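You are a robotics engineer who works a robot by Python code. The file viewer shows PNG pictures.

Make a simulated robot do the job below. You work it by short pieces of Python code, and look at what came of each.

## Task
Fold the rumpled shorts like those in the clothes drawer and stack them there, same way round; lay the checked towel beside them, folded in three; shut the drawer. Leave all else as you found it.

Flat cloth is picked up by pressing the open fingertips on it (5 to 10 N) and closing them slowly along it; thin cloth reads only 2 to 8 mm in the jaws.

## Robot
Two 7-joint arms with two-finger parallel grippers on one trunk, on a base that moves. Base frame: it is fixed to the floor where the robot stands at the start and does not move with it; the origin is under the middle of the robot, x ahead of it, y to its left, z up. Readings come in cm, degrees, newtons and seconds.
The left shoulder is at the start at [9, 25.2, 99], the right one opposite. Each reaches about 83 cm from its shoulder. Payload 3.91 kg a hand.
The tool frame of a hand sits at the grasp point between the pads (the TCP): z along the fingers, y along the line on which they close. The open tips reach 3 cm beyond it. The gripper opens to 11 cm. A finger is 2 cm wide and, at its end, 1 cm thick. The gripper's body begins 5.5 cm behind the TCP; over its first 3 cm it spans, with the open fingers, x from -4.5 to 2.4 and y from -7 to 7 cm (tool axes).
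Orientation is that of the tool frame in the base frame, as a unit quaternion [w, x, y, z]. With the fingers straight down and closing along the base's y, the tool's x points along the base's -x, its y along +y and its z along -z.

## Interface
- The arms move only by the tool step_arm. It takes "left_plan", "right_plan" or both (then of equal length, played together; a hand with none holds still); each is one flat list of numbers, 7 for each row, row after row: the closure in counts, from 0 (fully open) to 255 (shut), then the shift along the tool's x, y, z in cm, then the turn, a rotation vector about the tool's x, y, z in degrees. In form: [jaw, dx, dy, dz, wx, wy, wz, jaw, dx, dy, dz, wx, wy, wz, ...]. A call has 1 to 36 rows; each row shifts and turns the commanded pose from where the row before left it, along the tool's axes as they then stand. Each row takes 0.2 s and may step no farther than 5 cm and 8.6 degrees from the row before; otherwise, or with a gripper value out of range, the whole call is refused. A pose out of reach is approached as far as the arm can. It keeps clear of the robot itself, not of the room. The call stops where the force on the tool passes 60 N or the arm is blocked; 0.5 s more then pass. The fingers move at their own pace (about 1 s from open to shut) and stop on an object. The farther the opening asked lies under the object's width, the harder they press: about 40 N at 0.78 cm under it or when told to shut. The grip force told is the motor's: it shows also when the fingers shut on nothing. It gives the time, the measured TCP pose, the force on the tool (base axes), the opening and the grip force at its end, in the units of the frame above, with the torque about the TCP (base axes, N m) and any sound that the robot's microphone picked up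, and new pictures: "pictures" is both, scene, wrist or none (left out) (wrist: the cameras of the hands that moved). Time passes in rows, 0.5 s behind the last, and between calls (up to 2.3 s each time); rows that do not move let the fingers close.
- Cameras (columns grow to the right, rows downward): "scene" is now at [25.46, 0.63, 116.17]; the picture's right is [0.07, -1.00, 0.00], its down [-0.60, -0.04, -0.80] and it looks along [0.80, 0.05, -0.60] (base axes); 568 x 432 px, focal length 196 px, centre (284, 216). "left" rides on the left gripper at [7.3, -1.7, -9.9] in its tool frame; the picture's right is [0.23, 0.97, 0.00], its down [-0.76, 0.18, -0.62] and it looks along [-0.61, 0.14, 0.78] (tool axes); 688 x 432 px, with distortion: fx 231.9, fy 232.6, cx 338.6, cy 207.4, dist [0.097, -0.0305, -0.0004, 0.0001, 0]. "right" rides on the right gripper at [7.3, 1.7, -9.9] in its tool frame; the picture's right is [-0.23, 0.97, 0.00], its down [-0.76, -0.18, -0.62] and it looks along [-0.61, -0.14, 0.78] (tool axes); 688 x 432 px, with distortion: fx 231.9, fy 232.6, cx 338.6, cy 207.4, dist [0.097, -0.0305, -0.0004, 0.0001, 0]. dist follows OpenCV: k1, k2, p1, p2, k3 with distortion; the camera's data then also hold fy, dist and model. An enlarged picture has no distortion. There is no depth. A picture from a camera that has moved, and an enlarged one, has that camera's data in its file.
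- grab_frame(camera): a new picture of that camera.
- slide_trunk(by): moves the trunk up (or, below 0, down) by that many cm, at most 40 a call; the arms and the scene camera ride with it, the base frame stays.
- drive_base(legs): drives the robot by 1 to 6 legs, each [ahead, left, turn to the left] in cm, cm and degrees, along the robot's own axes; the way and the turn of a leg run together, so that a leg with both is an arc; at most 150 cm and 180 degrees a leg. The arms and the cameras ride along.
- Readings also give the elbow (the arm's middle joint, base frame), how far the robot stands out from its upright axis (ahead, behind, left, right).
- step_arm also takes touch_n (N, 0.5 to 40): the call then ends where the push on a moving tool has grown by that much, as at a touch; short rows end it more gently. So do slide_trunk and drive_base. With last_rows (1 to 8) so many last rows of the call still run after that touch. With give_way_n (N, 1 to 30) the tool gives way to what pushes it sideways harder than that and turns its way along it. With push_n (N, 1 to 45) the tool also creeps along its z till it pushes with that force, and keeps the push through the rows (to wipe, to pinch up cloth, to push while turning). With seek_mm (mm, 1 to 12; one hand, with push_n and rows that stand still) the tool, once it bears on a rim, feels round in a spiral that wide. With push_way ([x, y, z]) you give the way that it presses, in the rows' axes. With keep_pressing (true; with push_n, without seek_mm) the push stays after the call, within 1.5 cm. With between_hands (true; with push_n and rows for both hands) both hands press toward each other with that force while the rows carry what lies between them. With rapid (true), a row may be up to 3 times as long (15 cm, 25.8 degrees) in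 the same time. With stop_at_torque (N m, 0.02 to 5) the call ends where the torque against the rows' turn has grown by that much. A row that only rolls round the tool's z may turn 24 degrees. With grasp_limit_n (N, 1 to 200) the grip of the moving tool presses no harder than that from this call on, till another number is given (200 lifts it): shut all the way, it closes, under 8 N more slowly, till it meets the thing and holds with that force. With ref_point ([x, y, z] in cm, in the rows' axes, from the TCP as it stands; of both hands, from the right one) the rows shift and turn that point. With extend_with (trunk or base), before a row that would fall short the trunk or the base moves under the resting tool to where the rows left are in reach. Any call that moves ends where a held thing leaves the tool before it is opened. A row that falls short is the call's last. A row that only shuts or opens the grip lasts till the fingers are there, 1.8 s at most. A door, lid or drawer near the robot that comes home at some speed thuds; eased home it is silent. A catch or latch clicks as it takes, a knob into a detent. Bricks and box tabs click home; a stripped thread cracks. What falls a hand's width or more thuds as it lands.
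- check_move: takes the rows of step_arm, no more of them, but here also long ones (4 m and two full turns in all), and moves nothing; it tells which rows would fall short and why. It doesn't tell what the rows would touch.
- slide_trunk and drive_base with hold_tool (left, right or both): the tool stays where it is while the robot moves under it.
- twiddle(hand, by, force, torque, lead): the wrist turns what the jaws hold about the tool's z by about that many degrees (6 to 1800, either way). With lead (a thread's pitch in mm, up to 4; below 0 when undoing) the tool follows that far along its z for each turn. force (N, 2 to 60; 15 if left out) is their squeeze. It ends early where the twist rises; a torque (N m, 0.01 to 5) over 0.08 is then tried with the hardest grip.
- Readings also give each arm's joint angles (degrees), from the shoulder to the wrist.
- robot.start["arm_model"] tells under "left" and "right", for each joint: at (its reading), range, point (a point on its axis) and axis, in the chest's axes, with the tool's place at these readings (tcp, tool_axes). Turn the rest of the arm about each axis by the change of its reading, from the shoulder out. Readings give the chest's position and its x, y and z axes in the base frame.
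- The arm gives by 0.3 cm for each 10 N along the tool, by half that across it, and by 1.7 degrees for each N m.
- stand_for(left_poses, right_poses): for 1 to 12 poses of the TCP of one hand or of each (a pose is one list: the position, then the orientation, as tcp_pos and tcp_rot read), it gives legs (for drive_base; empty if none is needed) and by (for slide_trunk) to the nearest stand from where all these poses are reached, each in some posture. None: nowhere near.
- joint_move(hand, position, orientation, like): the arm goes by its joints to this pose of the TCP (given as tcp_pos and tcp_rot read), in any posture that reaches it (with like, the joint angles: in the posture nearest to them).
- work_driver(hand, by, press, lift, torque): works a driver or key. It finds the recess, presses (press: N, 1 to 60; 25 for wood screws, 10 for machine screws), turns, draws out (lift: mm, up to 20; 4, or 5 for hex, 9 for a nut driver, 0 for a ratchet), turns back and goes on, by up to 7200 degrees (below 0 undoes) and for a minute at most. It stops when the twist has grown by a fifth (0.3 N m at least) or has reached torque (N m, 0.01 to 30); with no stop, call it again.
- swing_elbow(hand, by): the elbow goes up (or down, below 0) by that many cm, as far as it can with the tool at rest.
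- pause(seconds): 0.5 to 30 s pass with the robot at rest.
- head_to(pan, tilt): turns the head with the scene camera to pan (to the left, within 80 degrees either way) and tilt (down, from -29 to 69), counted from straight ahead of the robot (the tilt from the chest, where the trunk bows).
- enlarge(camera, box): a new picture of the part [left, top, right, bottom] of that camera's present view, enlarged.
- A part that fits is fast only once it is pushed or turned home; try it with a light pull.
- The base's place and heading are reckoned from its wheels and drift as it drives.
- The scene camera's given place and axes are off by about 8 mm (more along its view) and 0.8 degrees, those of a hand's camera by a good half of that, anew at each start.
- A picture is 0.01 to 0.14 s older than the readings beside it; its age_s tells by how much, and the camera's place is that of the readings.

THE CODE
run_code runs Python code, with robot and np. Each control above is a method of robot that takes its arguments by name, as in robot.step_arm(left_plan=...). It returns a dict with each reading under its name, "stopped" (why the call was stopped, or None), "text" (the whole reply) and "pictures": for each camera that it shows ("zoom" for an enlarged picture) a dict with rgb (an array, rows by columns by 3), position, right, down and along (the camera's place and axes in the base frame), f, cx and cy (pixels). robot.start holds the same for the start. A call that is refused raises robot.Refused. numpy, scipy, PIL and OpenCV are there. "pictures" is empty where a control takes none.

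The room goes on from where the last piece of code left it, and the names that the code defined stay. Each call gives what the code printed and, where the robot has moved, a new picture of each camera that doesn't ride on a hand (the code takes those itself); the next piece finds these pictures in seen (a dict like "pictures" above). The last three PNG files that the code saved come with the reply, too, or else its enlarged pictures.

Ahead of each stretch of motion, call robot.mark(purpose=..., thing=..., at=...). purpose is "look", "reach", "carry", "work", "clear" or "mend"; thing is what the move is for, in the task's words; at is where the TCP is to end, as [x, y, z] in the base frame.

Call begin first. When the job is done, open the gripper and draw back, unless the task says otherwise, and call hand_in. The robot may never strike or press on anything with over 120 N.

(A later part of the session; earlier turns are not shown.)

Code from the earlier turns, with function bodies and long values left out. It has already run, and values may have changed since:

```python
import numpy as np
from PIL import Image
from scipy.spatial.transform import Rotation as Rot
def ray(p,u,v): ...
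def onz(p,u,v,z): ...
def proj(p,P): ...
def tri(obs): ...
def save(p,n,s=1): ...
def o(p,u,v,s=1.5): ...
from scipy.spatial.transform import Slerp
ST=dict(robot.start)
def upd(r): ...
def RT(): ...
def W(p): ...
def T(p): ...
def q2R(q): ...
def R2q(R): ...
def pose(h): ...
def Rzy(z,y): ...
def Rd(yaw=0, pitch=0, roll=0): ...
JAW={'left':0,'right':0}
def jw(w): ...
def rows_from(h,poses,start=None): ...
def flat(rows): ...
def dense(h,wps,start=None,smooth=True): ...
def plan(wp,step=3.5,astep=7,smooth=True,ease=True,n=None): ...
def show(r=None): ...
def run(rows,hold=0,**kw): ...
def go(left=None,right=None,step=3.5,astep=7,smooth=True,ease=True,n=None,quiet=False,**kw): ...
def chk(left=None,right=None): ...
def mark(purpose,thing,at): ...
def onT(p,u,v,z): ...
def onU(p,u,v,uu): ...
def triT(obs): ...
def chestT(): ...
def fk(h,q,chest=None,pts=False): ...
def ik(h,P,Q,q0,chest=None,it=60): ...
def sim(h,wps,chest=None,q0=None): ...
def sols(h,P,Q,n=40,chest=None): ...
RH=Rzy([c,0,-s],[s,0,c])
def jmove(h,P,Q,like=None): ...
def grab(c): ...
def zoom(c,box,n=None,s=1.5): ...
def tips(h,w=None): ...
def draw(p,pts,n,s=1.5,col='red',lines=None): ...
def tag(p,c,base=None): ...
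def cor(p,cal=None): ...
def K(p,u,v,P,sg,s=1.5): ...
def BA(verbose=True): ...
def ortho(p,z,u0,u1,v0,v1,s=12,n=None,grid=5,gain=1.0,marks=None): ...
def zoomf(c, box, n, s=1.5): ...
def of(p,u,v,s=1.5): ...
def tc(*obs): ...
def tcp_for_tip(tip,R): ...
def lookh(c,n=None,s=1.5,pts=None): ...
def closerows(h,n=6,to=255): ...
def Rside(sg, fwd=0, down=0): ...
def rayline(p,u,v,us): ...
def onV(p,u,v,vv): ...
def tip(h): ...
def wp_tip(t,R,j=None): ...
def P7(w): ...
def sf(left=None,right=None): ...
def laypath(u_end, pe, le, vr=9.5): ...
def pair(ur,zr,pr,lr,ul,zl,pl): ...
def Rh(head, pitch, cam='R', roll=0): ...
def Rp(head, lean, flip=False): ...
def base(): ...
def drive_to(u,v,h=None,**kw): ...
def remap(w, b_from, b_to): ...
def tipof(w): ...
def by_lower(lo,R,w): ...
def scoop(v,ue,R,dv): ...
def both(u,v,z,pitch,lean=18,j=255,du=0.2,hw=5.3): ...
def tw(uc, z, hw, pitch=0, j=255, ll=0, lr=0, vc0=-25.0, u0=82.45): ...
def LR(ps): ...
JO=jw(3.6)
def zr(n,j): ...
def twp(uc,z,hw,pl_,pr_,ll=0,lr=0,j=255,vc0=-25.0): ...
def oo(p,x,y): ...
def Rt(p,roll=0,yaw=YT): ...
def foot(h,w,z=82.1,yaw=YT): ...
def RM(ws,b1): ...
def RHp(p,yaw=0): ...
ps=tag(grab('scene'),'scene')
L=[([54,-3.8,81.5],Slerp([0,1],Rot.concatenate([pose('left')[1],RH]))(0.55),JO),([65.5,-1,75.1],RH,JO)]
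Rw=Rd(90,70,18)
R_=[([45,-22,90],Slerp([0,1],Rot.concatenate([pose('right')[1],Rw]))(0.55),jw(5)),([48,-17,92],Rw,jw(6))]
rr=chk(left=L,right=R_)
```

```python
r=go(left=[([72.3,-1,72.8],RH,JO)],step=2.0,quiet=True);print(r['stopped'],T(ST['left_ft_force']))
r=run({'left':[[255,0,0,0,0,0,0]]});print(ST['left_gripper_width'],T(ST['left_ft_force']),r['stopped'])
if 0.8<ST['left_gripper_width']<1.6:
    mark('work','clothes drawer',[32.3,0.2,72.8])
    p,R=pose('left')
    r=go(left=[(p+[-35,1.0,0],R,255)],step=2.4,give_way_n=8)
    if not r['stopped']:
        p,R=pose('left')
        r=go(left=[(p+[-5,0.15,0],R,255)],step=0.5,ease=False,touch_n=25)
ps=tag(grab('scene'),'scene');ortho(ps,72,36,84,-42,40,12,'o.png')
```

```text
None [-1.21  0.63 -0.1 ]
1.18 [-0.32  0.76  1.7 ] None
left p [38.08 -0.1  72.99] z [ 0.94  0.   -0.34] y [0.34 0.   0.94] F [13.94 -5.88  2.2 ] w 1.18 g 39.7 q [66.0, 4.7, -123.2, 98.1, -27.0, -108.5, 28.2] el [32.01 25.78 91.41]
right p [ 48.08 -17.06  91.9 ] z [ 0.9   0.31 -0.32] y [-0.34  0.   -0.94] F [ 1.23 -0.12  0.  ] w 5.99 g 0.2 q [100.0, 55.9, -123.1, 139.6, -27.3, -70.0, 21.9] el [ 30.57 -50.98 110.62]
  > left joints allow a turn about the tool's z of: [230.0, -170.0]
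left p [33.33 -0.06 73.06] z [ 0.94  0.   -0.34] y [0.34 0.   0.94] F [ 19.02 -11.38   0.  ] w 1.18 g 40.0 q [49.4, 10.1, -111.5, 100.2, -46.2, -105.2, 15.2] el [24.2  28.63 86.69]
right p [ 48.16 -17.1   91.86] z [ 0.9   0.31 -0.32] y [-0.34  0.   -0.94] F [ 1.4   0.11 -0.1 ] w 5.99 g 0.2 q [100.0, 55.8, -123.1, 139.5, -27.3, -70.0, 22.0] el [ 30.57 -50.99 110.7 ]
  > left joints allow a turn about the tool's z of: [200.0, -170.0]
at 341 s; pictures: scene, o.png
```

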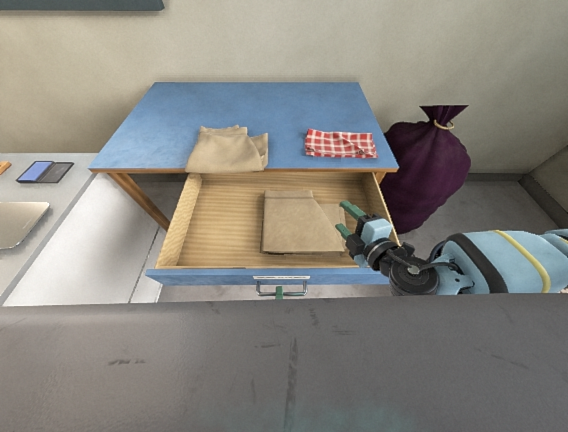

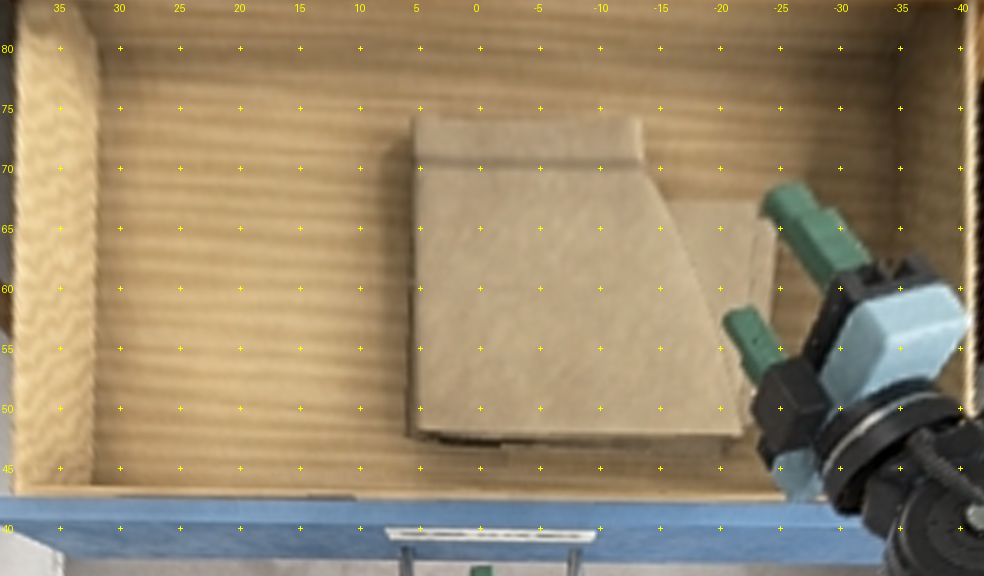

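```python
RLs=Rd(-90,78,-6);RRs=Rd(90,78,17)
vl,vr=27.3,11.0
j6=jw(6)
L=[([29.6,0,74.4],RH,JO),([30,4,79.3],RHp(20,-20),JO),([33,9,86],RHp(22,-33),JO),([47,21,88.5],RHp(18,-20),jw(5)),by_lower([68.5,vl+0.5,80.6],RLs,6)]
R_=[(pose('right')[0],Rw,j6),(pose('right')[0]+[0.5,0.2,0],Rw,j6),([50,-15,92],Rw,j6),([56,-5,89.5],Rd(90,74,18),j6),by_lower([68.5,vr-1.5,80.6],RRs,6)]
rr=chk(left=L,right=R_)
if 'short' not in rr['text']:
    mark('clear','clothes drawer handle',[29.6,0,74.4])
    r=run({'left':[[JO,0,0,0,0,0,0]]});print(r['stopped'],ST['left_gripper_width'],T(ST['left_ft_force']))
    mark('reach','shorts',[66,19,84])
    r=go(left=L,right=R_,step=3.5,astep=7)
    pl=tag(grab('left'),'left');pr=tag(grab('right'),'right')
    Image.fromarray(pl['rgb']).resize((1032,648)).rotate(90,expand=True).save('l.png');Image.fromarray(pr['rgb']).resize((1032,648)).rotate(-90,expand=True).save('r.png')
```

```text
every row is in reach
None 3.55 [-0.83  0.79  0.1 ]
left p [33.71 11.22 86.35] z [ 0.8  -0.49 -0.36] y [ 0.31 -0.19  0.93] F [-0.98  0.46  0.  ] w 3.96 g 0.0 q [66.6, 51.6, -116.5, 144.0, -48.6, -72.0, 0.3] el [25.11 49.92 99.51]
right p [ 51.24 -12.99  91.72] z [ 0.9   0.31 -0.31] y [-0.33 -0.   -0.94] F [ 1.29  0.19 -0.2 ] w 5.99 g 0.0 q [99.5, 46.9, -118.7, 133.1, -22.1, -71.3, 21.7] el [ 34.37 -47.29 109.7 ]
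  > left hand out of reach, approached as far as the arm can: row 9 (row 9: joint 4 at its end (1 is at the shoulder); short by 2.1 cm and 2.0 degrees)
  > left joints allow a turn about the tool's z of: [190.0, -280.0]
  > right joints allow a turn about the tool's z of: [270.0, -220.0]
at 346 s; pictures: scene, l.png, r.png
```

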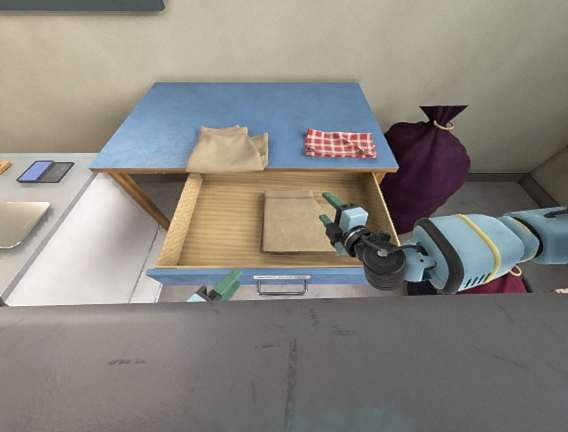

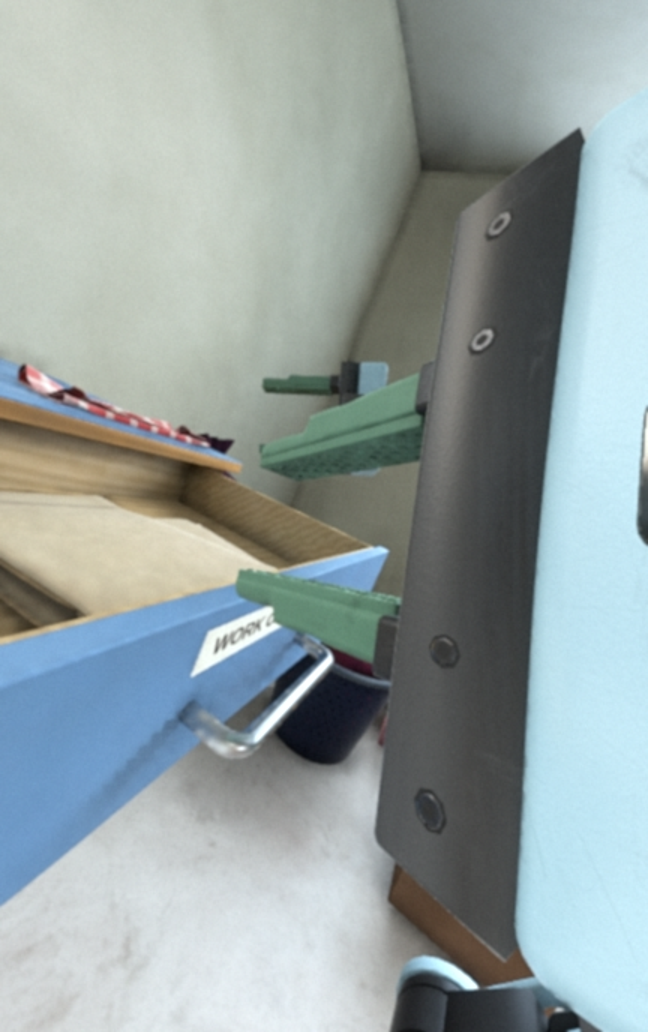

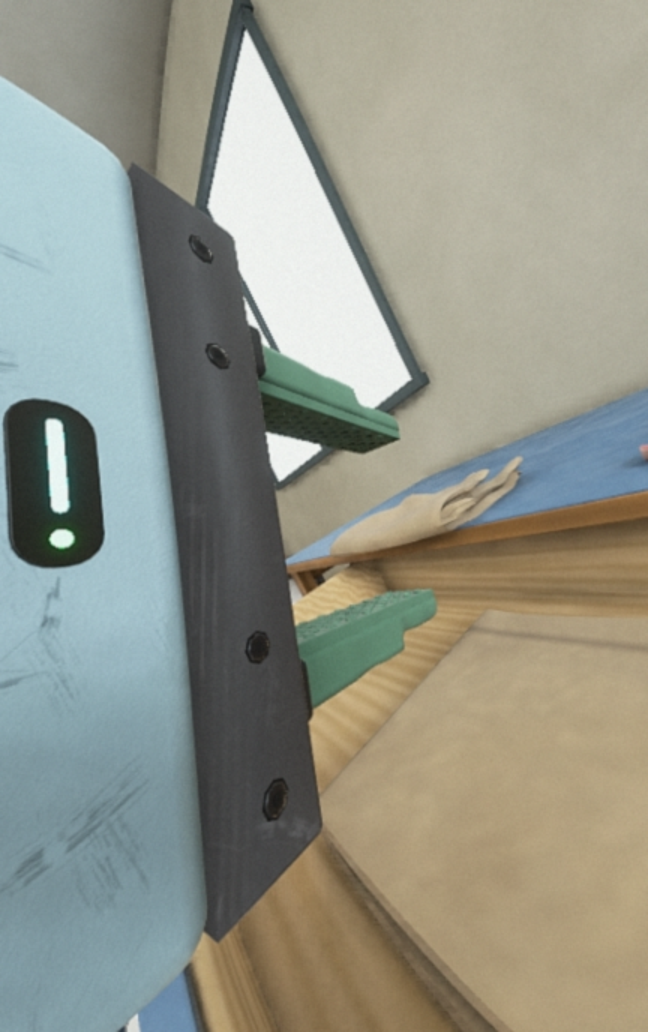

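```python
def chk2(left=None,right=None,**kw):
    rows=plan({h:w for h,w in(('left',left),('right',right)) if w is not None},**kw)
    n=len(next(iter(rows.values())))
    if n>36:
        k=int(np.ceil(n/36));print('(too many rows %d; coarse check)'%n);return 'short' not in chk(left,right)['text']
    t=robot.check_move(**{h+'_plan':flat(v) for h,v in rows.items()})['text'];print(n,t);return 'short' not in t
L=[([42,13.5,86.3],RHp(20,-24),jw(4.5)),([53,22,86.2],RHp(16,-14),jw(5.5)),by_lower([68.5,vl+0.5,80.6],RLs,6)]
R_=[([55,-7,90],Rd(90,73,18),j6),([59.5,1,87.5],Rd(90,76,18),j6),by_lower([68.5,vr-1.5,80.6],RRs,6)]
if chk2(L,R_):
    r=go(left=L,right=R_,step=3.5,astep=7)
    pl=tag(grab('left'),'left');pr=tag(grab('right'),'right')
    Image.fromarray(pl['rgb']).resize((1032,648)).rotate(90,expand=True).save('l.png');Image.fromarray(pr['rgb']).resize((1032,648)).rotate(-90,expand=True).save('r.png')
```

```text
12 every row is in reach
left p [66.06 28.18 84.17] z [ 0.97 -0.1  -0.21] y [0.21 0.   0.98] F [-1.02  1.36  0.3 ] w 5.88 g 0.1 q [80.6, 51.1, -97.5, 96.2, -38.0, -47.4, 30.4] el [ 29.81  49.6  104.19]
right p [66.31  8.59 84.17] z [ 0.94  0.29 -0.2 ] y [-0.21 -0.   -0.98] F [ 0.89  0.13 -0.3 ] w 5.99 g 0.0 q [89.2, 1.7, -110.7, 71.9, -20.3, -59.9, 27.5] el [ 40.68 -22.96 102.42]
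  > left joints allow a turn about the tool's z of: [230.0, -310.0]
  > right joints allow a turn about the tool's z of: [200.0, -230.0]
at 349 s; pictures: scene, l.png, r.png
```

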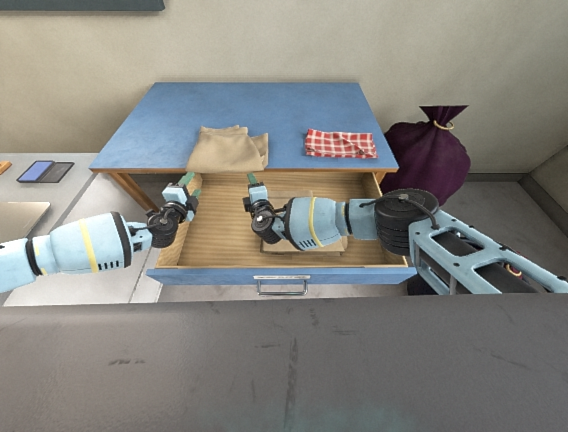

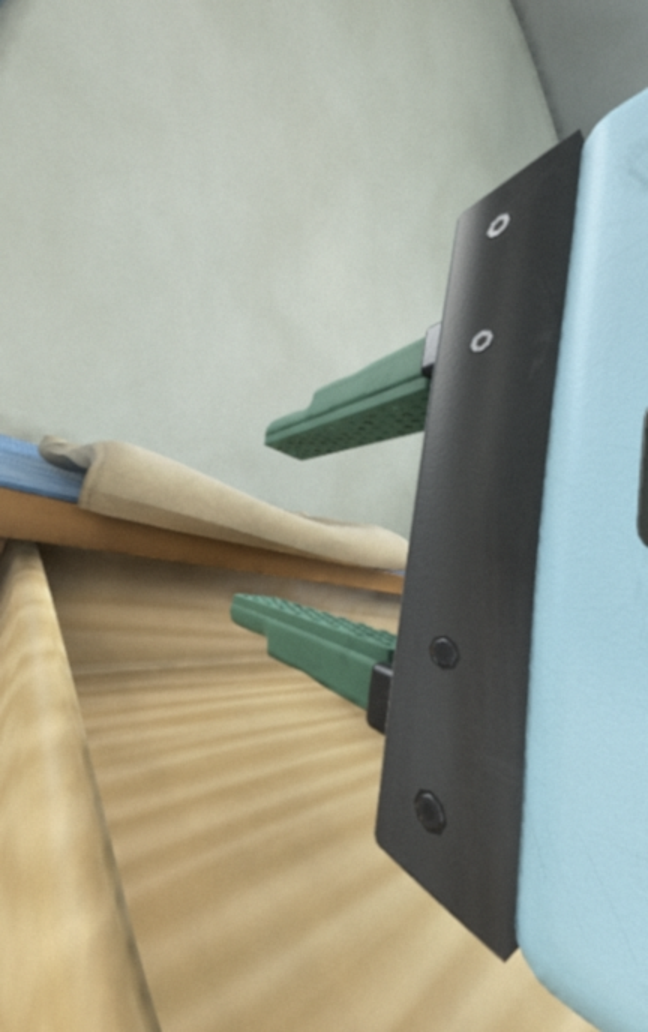

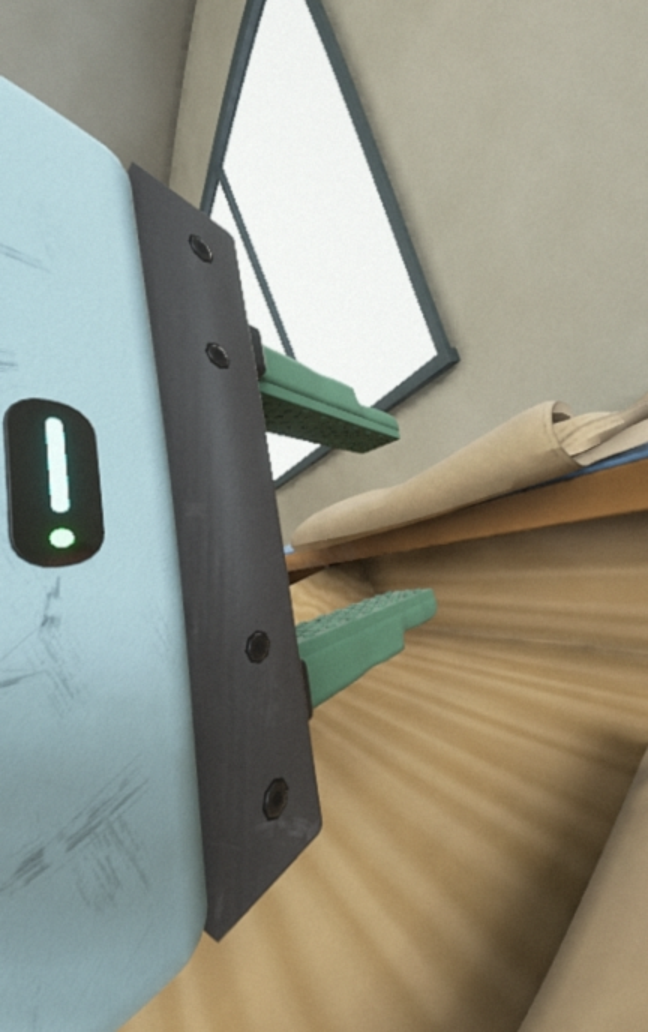

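```python
pts=[[76.6,v,81.85] for v in (5.2,11,19,27.3,32.8)]+[[74,v,82.8] for v in (5.2,11,19,27.3,32.8)]
zl=tag(zoom('left',[270,0,430,200]),'left');zr_=tag(zoom('right',[250,0,410,200]),'right')
draw(cor(zl),W(np.array(pts)),None,2.2).rotate(90,expand=True).save('l.png');draw(cor(zr_),W(np.array(pts)),None,2.2).rotate(-90,expand=True).save('r.png')
zz=tag(zoom('scene',[180,115,280,185]),'scene');ortho(zz,83,70,106,0,38,24,'o.png')
```

```text
at 349 s; pictures: l.png, r.png, o.png
```

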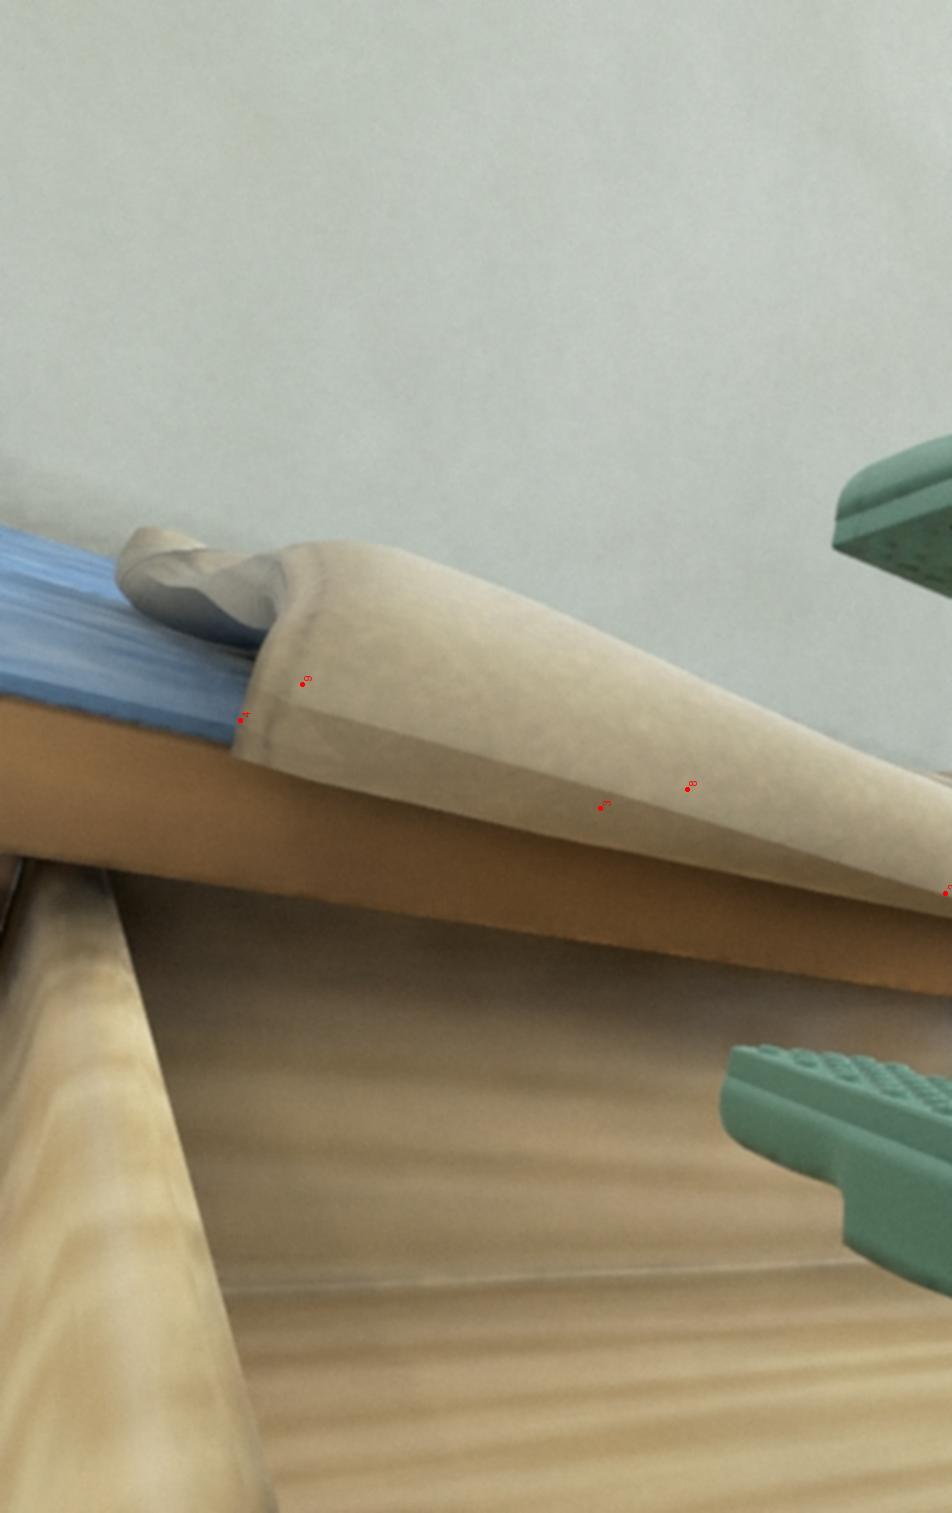

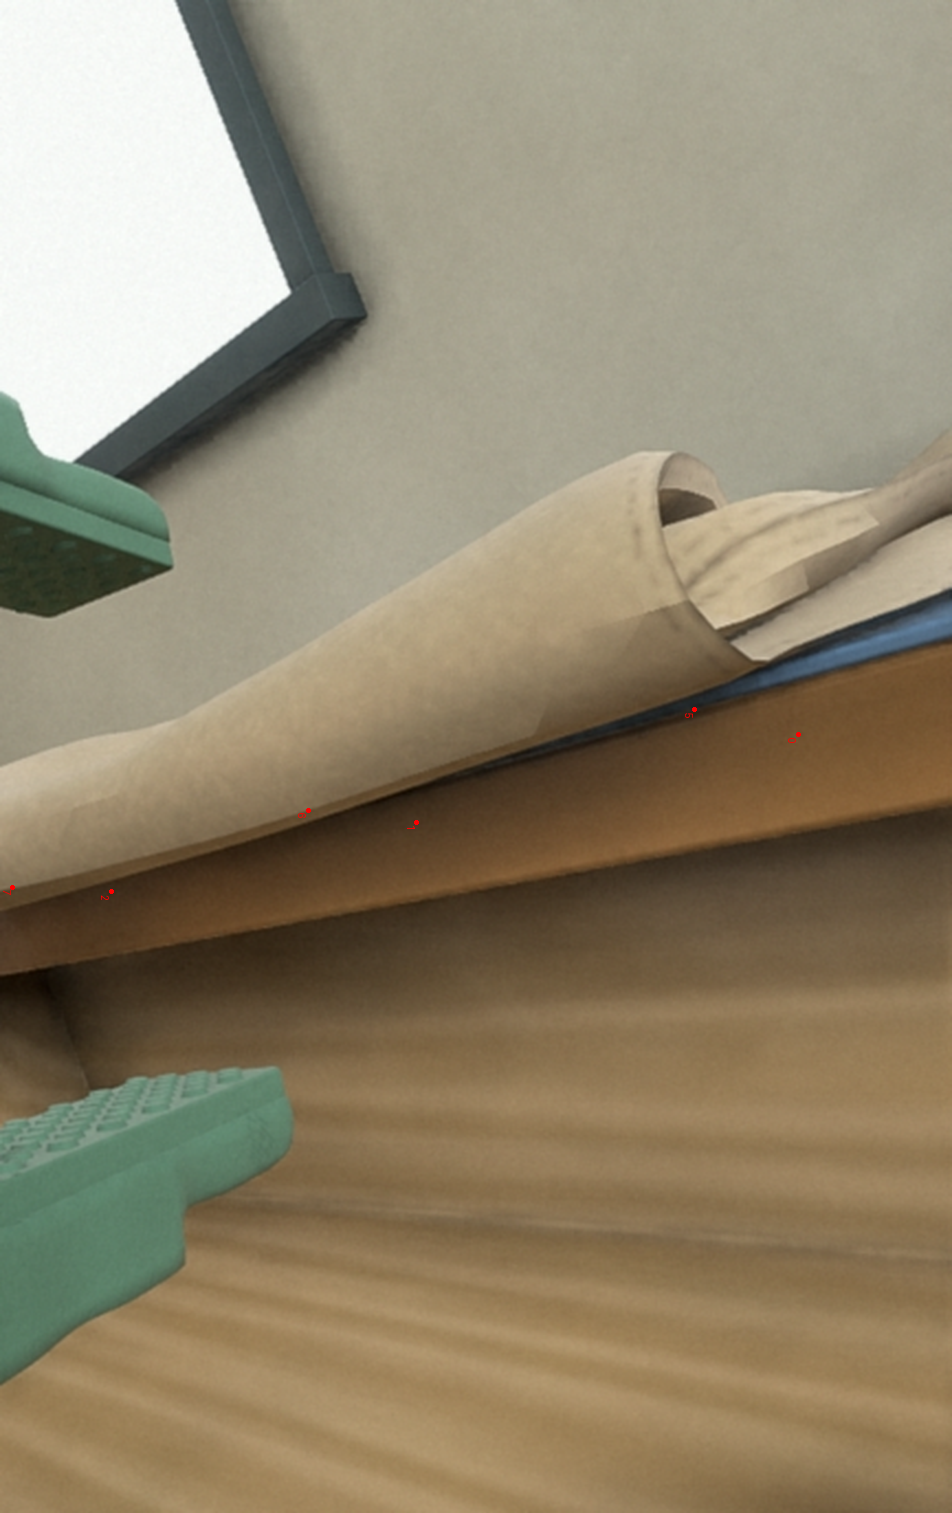

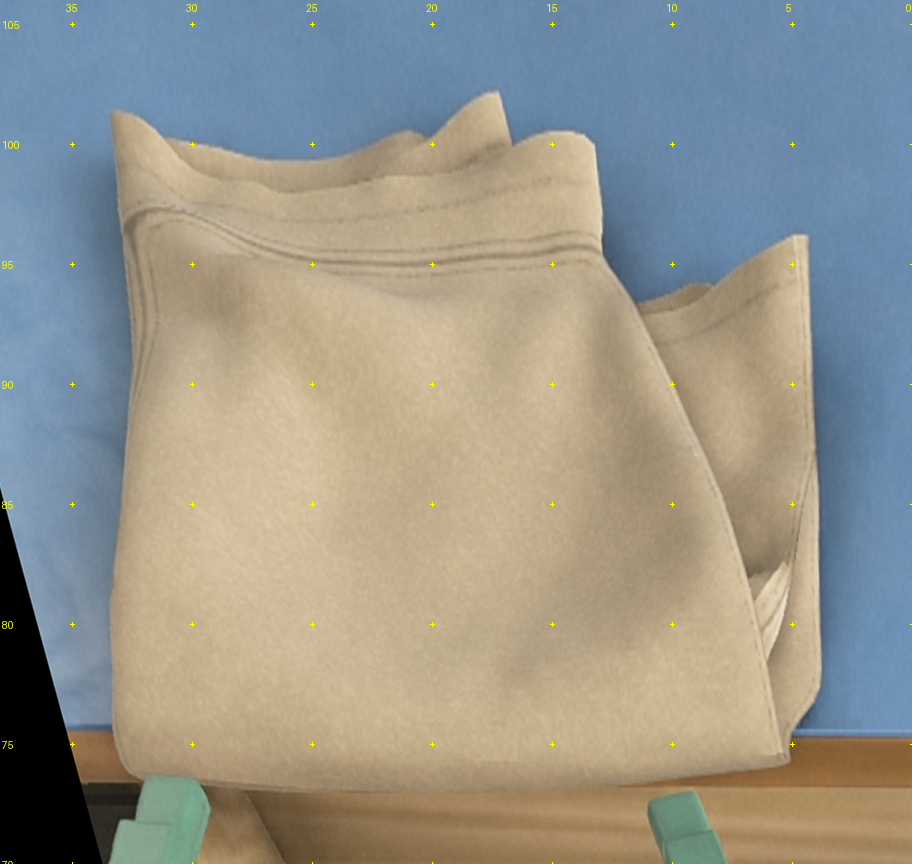

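```python
L=[by_lower([72,vl+0.3,80.2],RLs,6),by_lower([75.4,vl,80.2],RLs,6),by_lower([75.7,vl,82.8],RLs,4.6)]
R_=[by_lower([72,vr-0.4,81.0],RRs,6),by_lower([75.3,vr+0.3,81.2],RRs,6),by_lower([75.6,vr+0.4,83.7],RRs,4.6)]
L2=[by_lower([78.2,vl-0.2,82.8],RLs,4.6)];R2=[by_lower([78.5,vr+0.8,83.7],RRs,4.6)]
if chk2(L+L2,R_+R2):
    r=go(left=L,right=R_,step=1.6,quiet=True);print(r['stopped'],T(ST['left_ft_force']),T(ST['right_ft_force']))
    r=go(left=L2,right=R2,step=0.6,ease=False,touch_n=5)
    zl=tag(zoom('left',[230,90,450,330]),'left');zr_=tag(zoom('right',[230,90,450,330]),'right')
    draw(cor(zl),None,None,1.4).rotate(90,expand=True).save('l.png');draw(cor(zr_),None,None,1.4).rotate(-90,expand=True).save('r.png')
    zz=tag(zoom('scene',[180,115,280,185]),'scene');ortho(zz,83,70,106,0,38,18,'o.png')
```

```text
4 every row is in reach
None [-0.96  0.97 -0.3 ] [1.41 0.01 0.  ]
left p [75.73 27.46 85.65] z [ 0.97 -0.1  -0.21] y [0.21 0.   0.98] F [-2.29  0.46  1.2 ] w 4.62 g 0.1 q [86.1, 40.0, -95.4, 75.4, -34.2, -35.3, 31.4] el [ 34.79  44.73 104.2 ]
right p [76.06 10.99 86.7 ] z [ 0.93  0.3  -0.19] y [-0.2   0.   -0.98] F [-0.01  0.1   2.3 ] w 4.62 g 0.1 q [90.7, -11.5, -108.4, 38.4, -19.3, -37.6, 31.2] el [ 39.84 -15.4  103.81]
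  > left joints allow a turn about the tool's z of: [240.0, -320.0]
  > right joints allow a turn about the tool's z of: [170.0, -100.0]
at 353 s; pictures: scene, l.png, r.png, o.png
```

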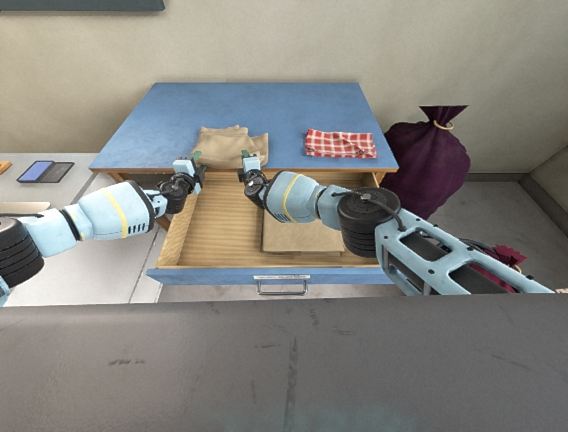

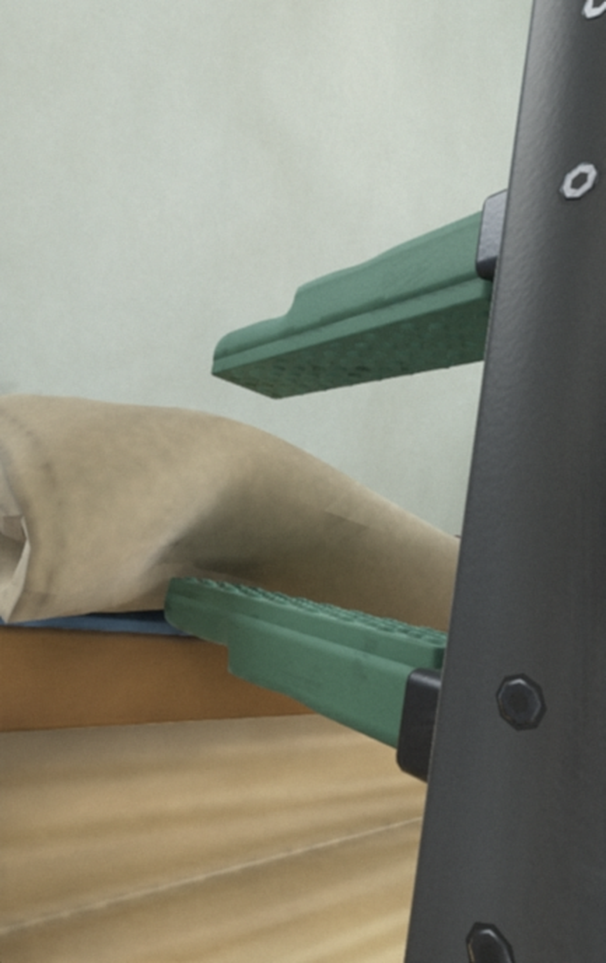

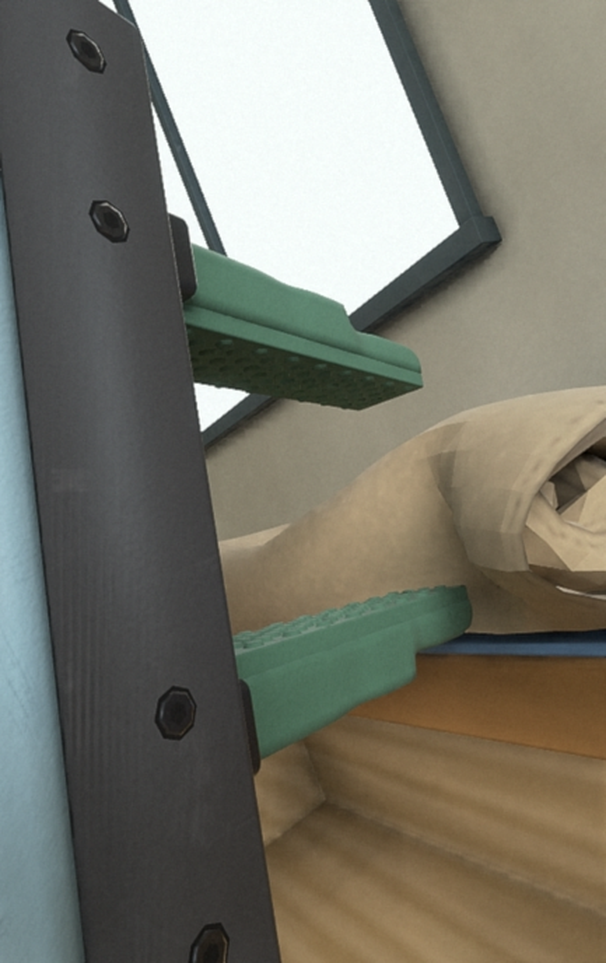

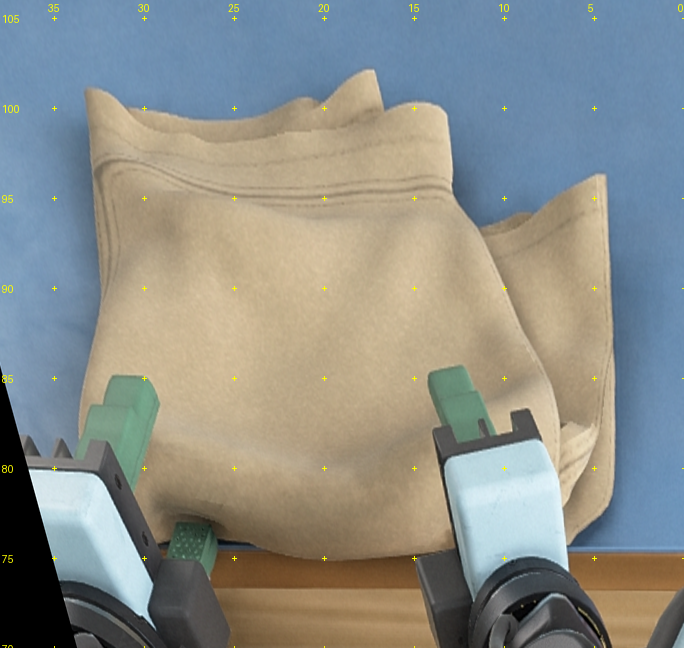

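```python
RLc=Rd(-90,50,-6);RRc=Rd(90,50,17)
ll_=[78.2,vl-0.2,82.75];lr_=[78.5,vr+0.8,83.6]
def by_lower2(lo,R,w,j):
    x=by_lower(lo,R,w);return (x[0],x[1],j)
L=[by_lower(ll_,Rd(-90,64,-6),5.2),by_lower(ll_,RLc,5.4)];R_=[by_lower(lr_,Rd(90,64,17),5.2),by_lower(lr_,RRc,5.4)]
L2=[by_lower2(ll_,RLc,1.4,jw(1.4))];R2=[by_lower2(lr_,RRc,1.4,jw(1.4))]
if chk2(L+L2,R_+R2):
    r=go(left=L,right=R_,step=2,astep=6)
    zl=tag(zoom('left',[230,90,450,330]),'left');zr_=tag(zoom('right',[230,90,450,330]),'right')
    draw(cor(zl),None,None,1.4).rotate(90,expand=True).save('l.png');draw(cor(zr_),None,None,1.4).rotate(-90,expand=True).save('r.png')
```

```text
6 every row is in reach
left p [77.71 27.44 86.74] z [ 0.76 -0.11 -0.64] y [0.64 0.   0.76] F [-1.21  0.63 -0.3 ] w 5.51 g 0.1 q [114.5, 31.6, -128.5, 69.9, 37.9, -20.3, -1.4] el [ 40.14  40.96 115.8 ]
right p [78.07 10.94 87.52] z [ 0.73  0.29 -0.62] y [-0.65 -0.01 -0.76] F [ 0.48  0.17 -0.2 ] w 5.22 g 0.1 q [95.4, -18.3, -92.1, 20.5, 48.6, -28.9, -36.1] el [ 39.77 -11.47 107.48]
  > left joints allow a turn about the tool's z of: [200.0, -300.0]
  > right joints allow a turn about the tool's z of: [0.0, -100.0]
at 356 s; pictures: scene, l.png, r.png
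```

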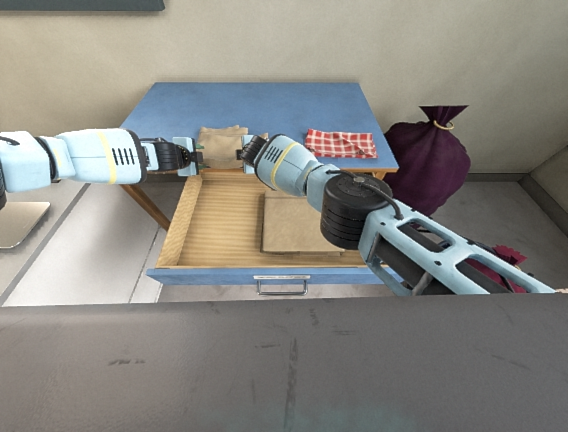

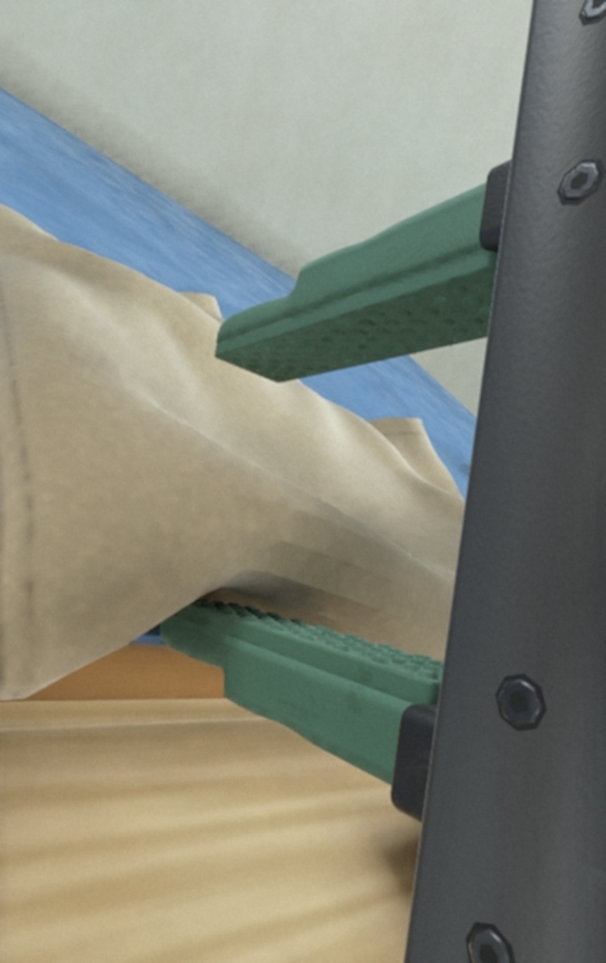

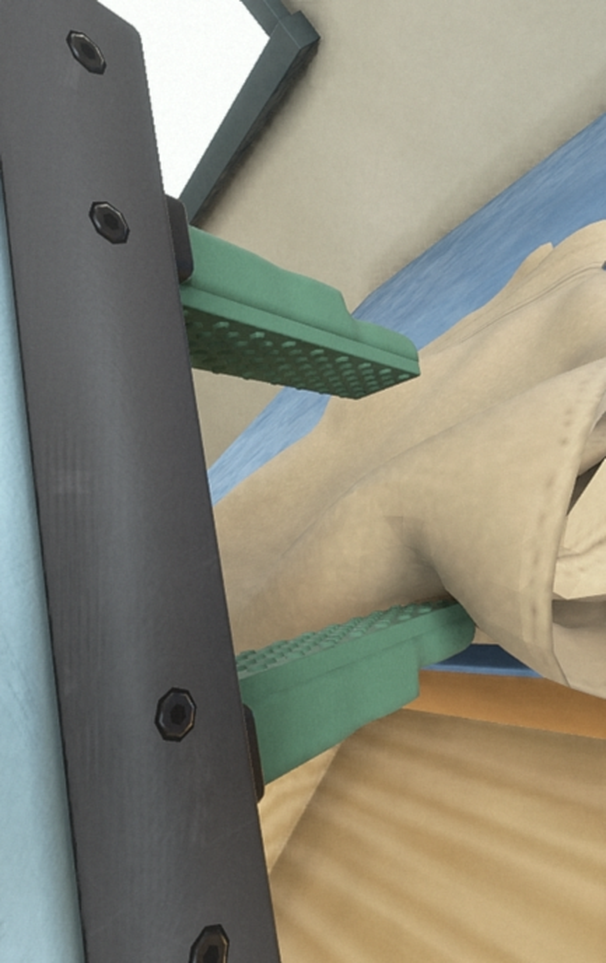

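```python
mark('work','shorts',[76.5,19.3,85.6])
ll_=[78.3,vl-0.2,82.65];lr_=[78.6,vr+0.8,83.5]
L2=[by_lower2(ll_,RLc,1.4,jw(1.6))];R2=[by_lower2(lr_,RRc,1.4,jw(1.6))]
rows=plan({'left':L2,'right':R2},n=5,ease=False)
for h in rows: rows[h]+= [[255,0,0,0,0,0,0]]*3
r=run(rows);show(r)
zl=tag(zoom('left',[230,90,450,330]),'left');zr_=tag(zoom('right',[230,90,450,330]),'right')
draw(cor(zl),None,None,1.4).rotate(90,expand=True).save('l.png');draw(cor(zr_),None,None,1.4).rotate(-90,expand=True).save('r.png')
```

```text
left p [76.46 27.42 85.12] z [ 0.76 -0.11 -0.64] y [ 0.64 -0.    0.77] F [-1.25  0.22  0.8 ] w 1.11 g 40.2 q [111.1, 33.8, -124.7, 72.3, 31.3, -22.4, 1.1] el [ 39.45  42.07 114.2 ]
right p [76.86 10.91 85.83] z [ 0.73  0.29 -0.61] y [-0.64 -0.   -0.77] F [0.65 0.4  0.2 ] w 0.89 g 40.0 q [94.0, -14.6, -94.2, 28.8, 41.0, -30.3, -26.0] el [ 40.28 -13.54 106.41]
  > left joints allow a turn about the tool's z of: [210.0, -300.0]
  > right joints allow a turn about the tool's z of: [170.0, -160.0]
at 358 s; pictures: scene, l.png, r.png
```

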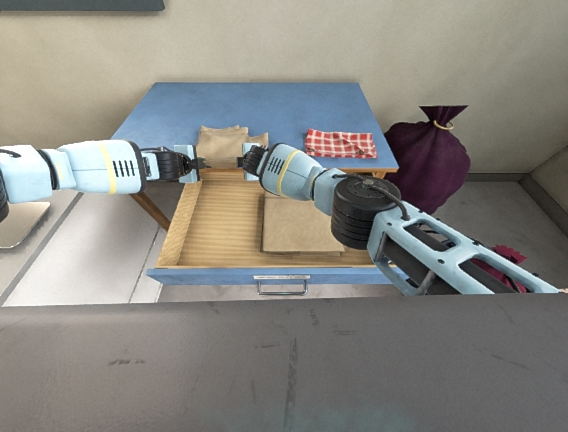

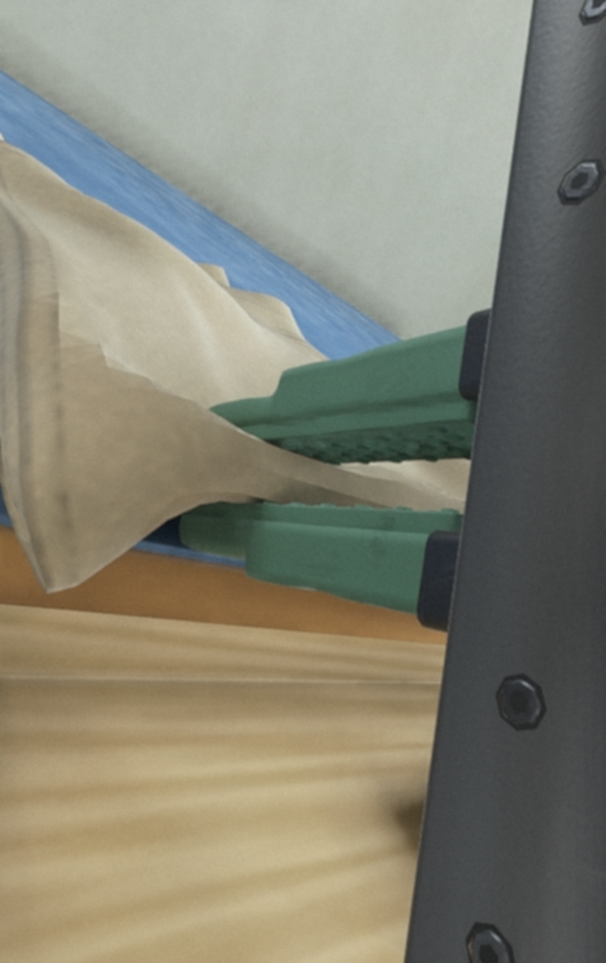

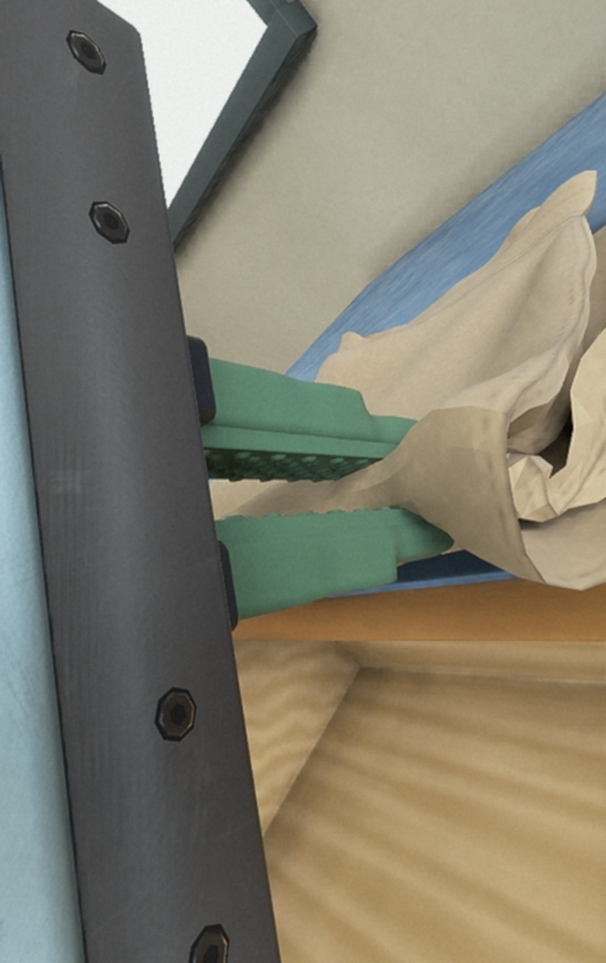

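```python
tl0,tr0=tip('left'),tip('right');print(tl0,tr0)
def sh(u,dv,z,p,j=255,dz=0.4,du=0.2):
    return wp_tip([u,tl0[1]+dv,z],Rd(-90,p,-6),j),wp_tip([u+du,tr0[1]+dv,z+dz],Rd(90,p,17),j)
JAW['left']=JAW['right']=255
A=[sh(77.8,0,88,52,dz=0.7),sh(76,-1,98,50),sh(73.5,-4,105.5,45),sh(70,-12,105.5,40),sh(69.3,-24,101.5,30),sh(69.3,-27.7,98.5,25)]
B=[sh(69.3,-27.7,94,24),sh(55,-27.7,78.8,20),sh(50.8,-27.7,74.5,20)]
ok=chk2(**LR(A),step=2.8);chk(**LR(A+B))
if ok:
    mark('carry','shorts',[50,-8.2,77.5])
    r=go(**LR(A),step=2.8);print(tip('left'),tip('right'))
    pl=tag(grab('left'),'left');pr=tag(grab('right'),'right')
    Image.fromarray(pl['rgb']).resize((1032,648)).rotate(90,expand=True).save('l.png');Image.fromarray(pr['rgb']).resize((1032,648)).rotate(-90,expand=True).save('r.png')
    zoom('scene',[230,100,380,260],'s.png',1.6)
```

```text
[78.75 27.1  83.21] [79.06 11.78 83.99]
20 every row is in reach
every row is in reach
left p [ 68.18  -0.4  101.22] z [ 0.42 -0.1  -0.9 ] y [0.91 0.   0.43] F [-0.65  0.31 -1.2 ] w 1.04 g 39.2 q [128.9, 6.1, -112.2, 72.9, 89.4, -59.8, -21.6] el [ 43.04  26.33 124.81]
right p [ 68.17 -16.81 101.33] z [ 0.41  0.29 -0.87] y [-0.91  0.01 -0.42] F [ 0.66  0.3  -1.4 ] w 0.78 g 35.1 q [105.1, 38.9, -76.3, 89.2, 76.1, -69.1, -43.3] el [ 38.33 -43.47 113.69]
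  > left joints allow a turn about the tool's z of: [150.0, -190.0]
  > right joints allow a turn about the tool's z of: [220.0, -130.0]
[69.45 -0.69 98.52] [ 69.39 -15.93  98.73]
at 364 s; pictures: scene, l.png, r.png, s.png
```

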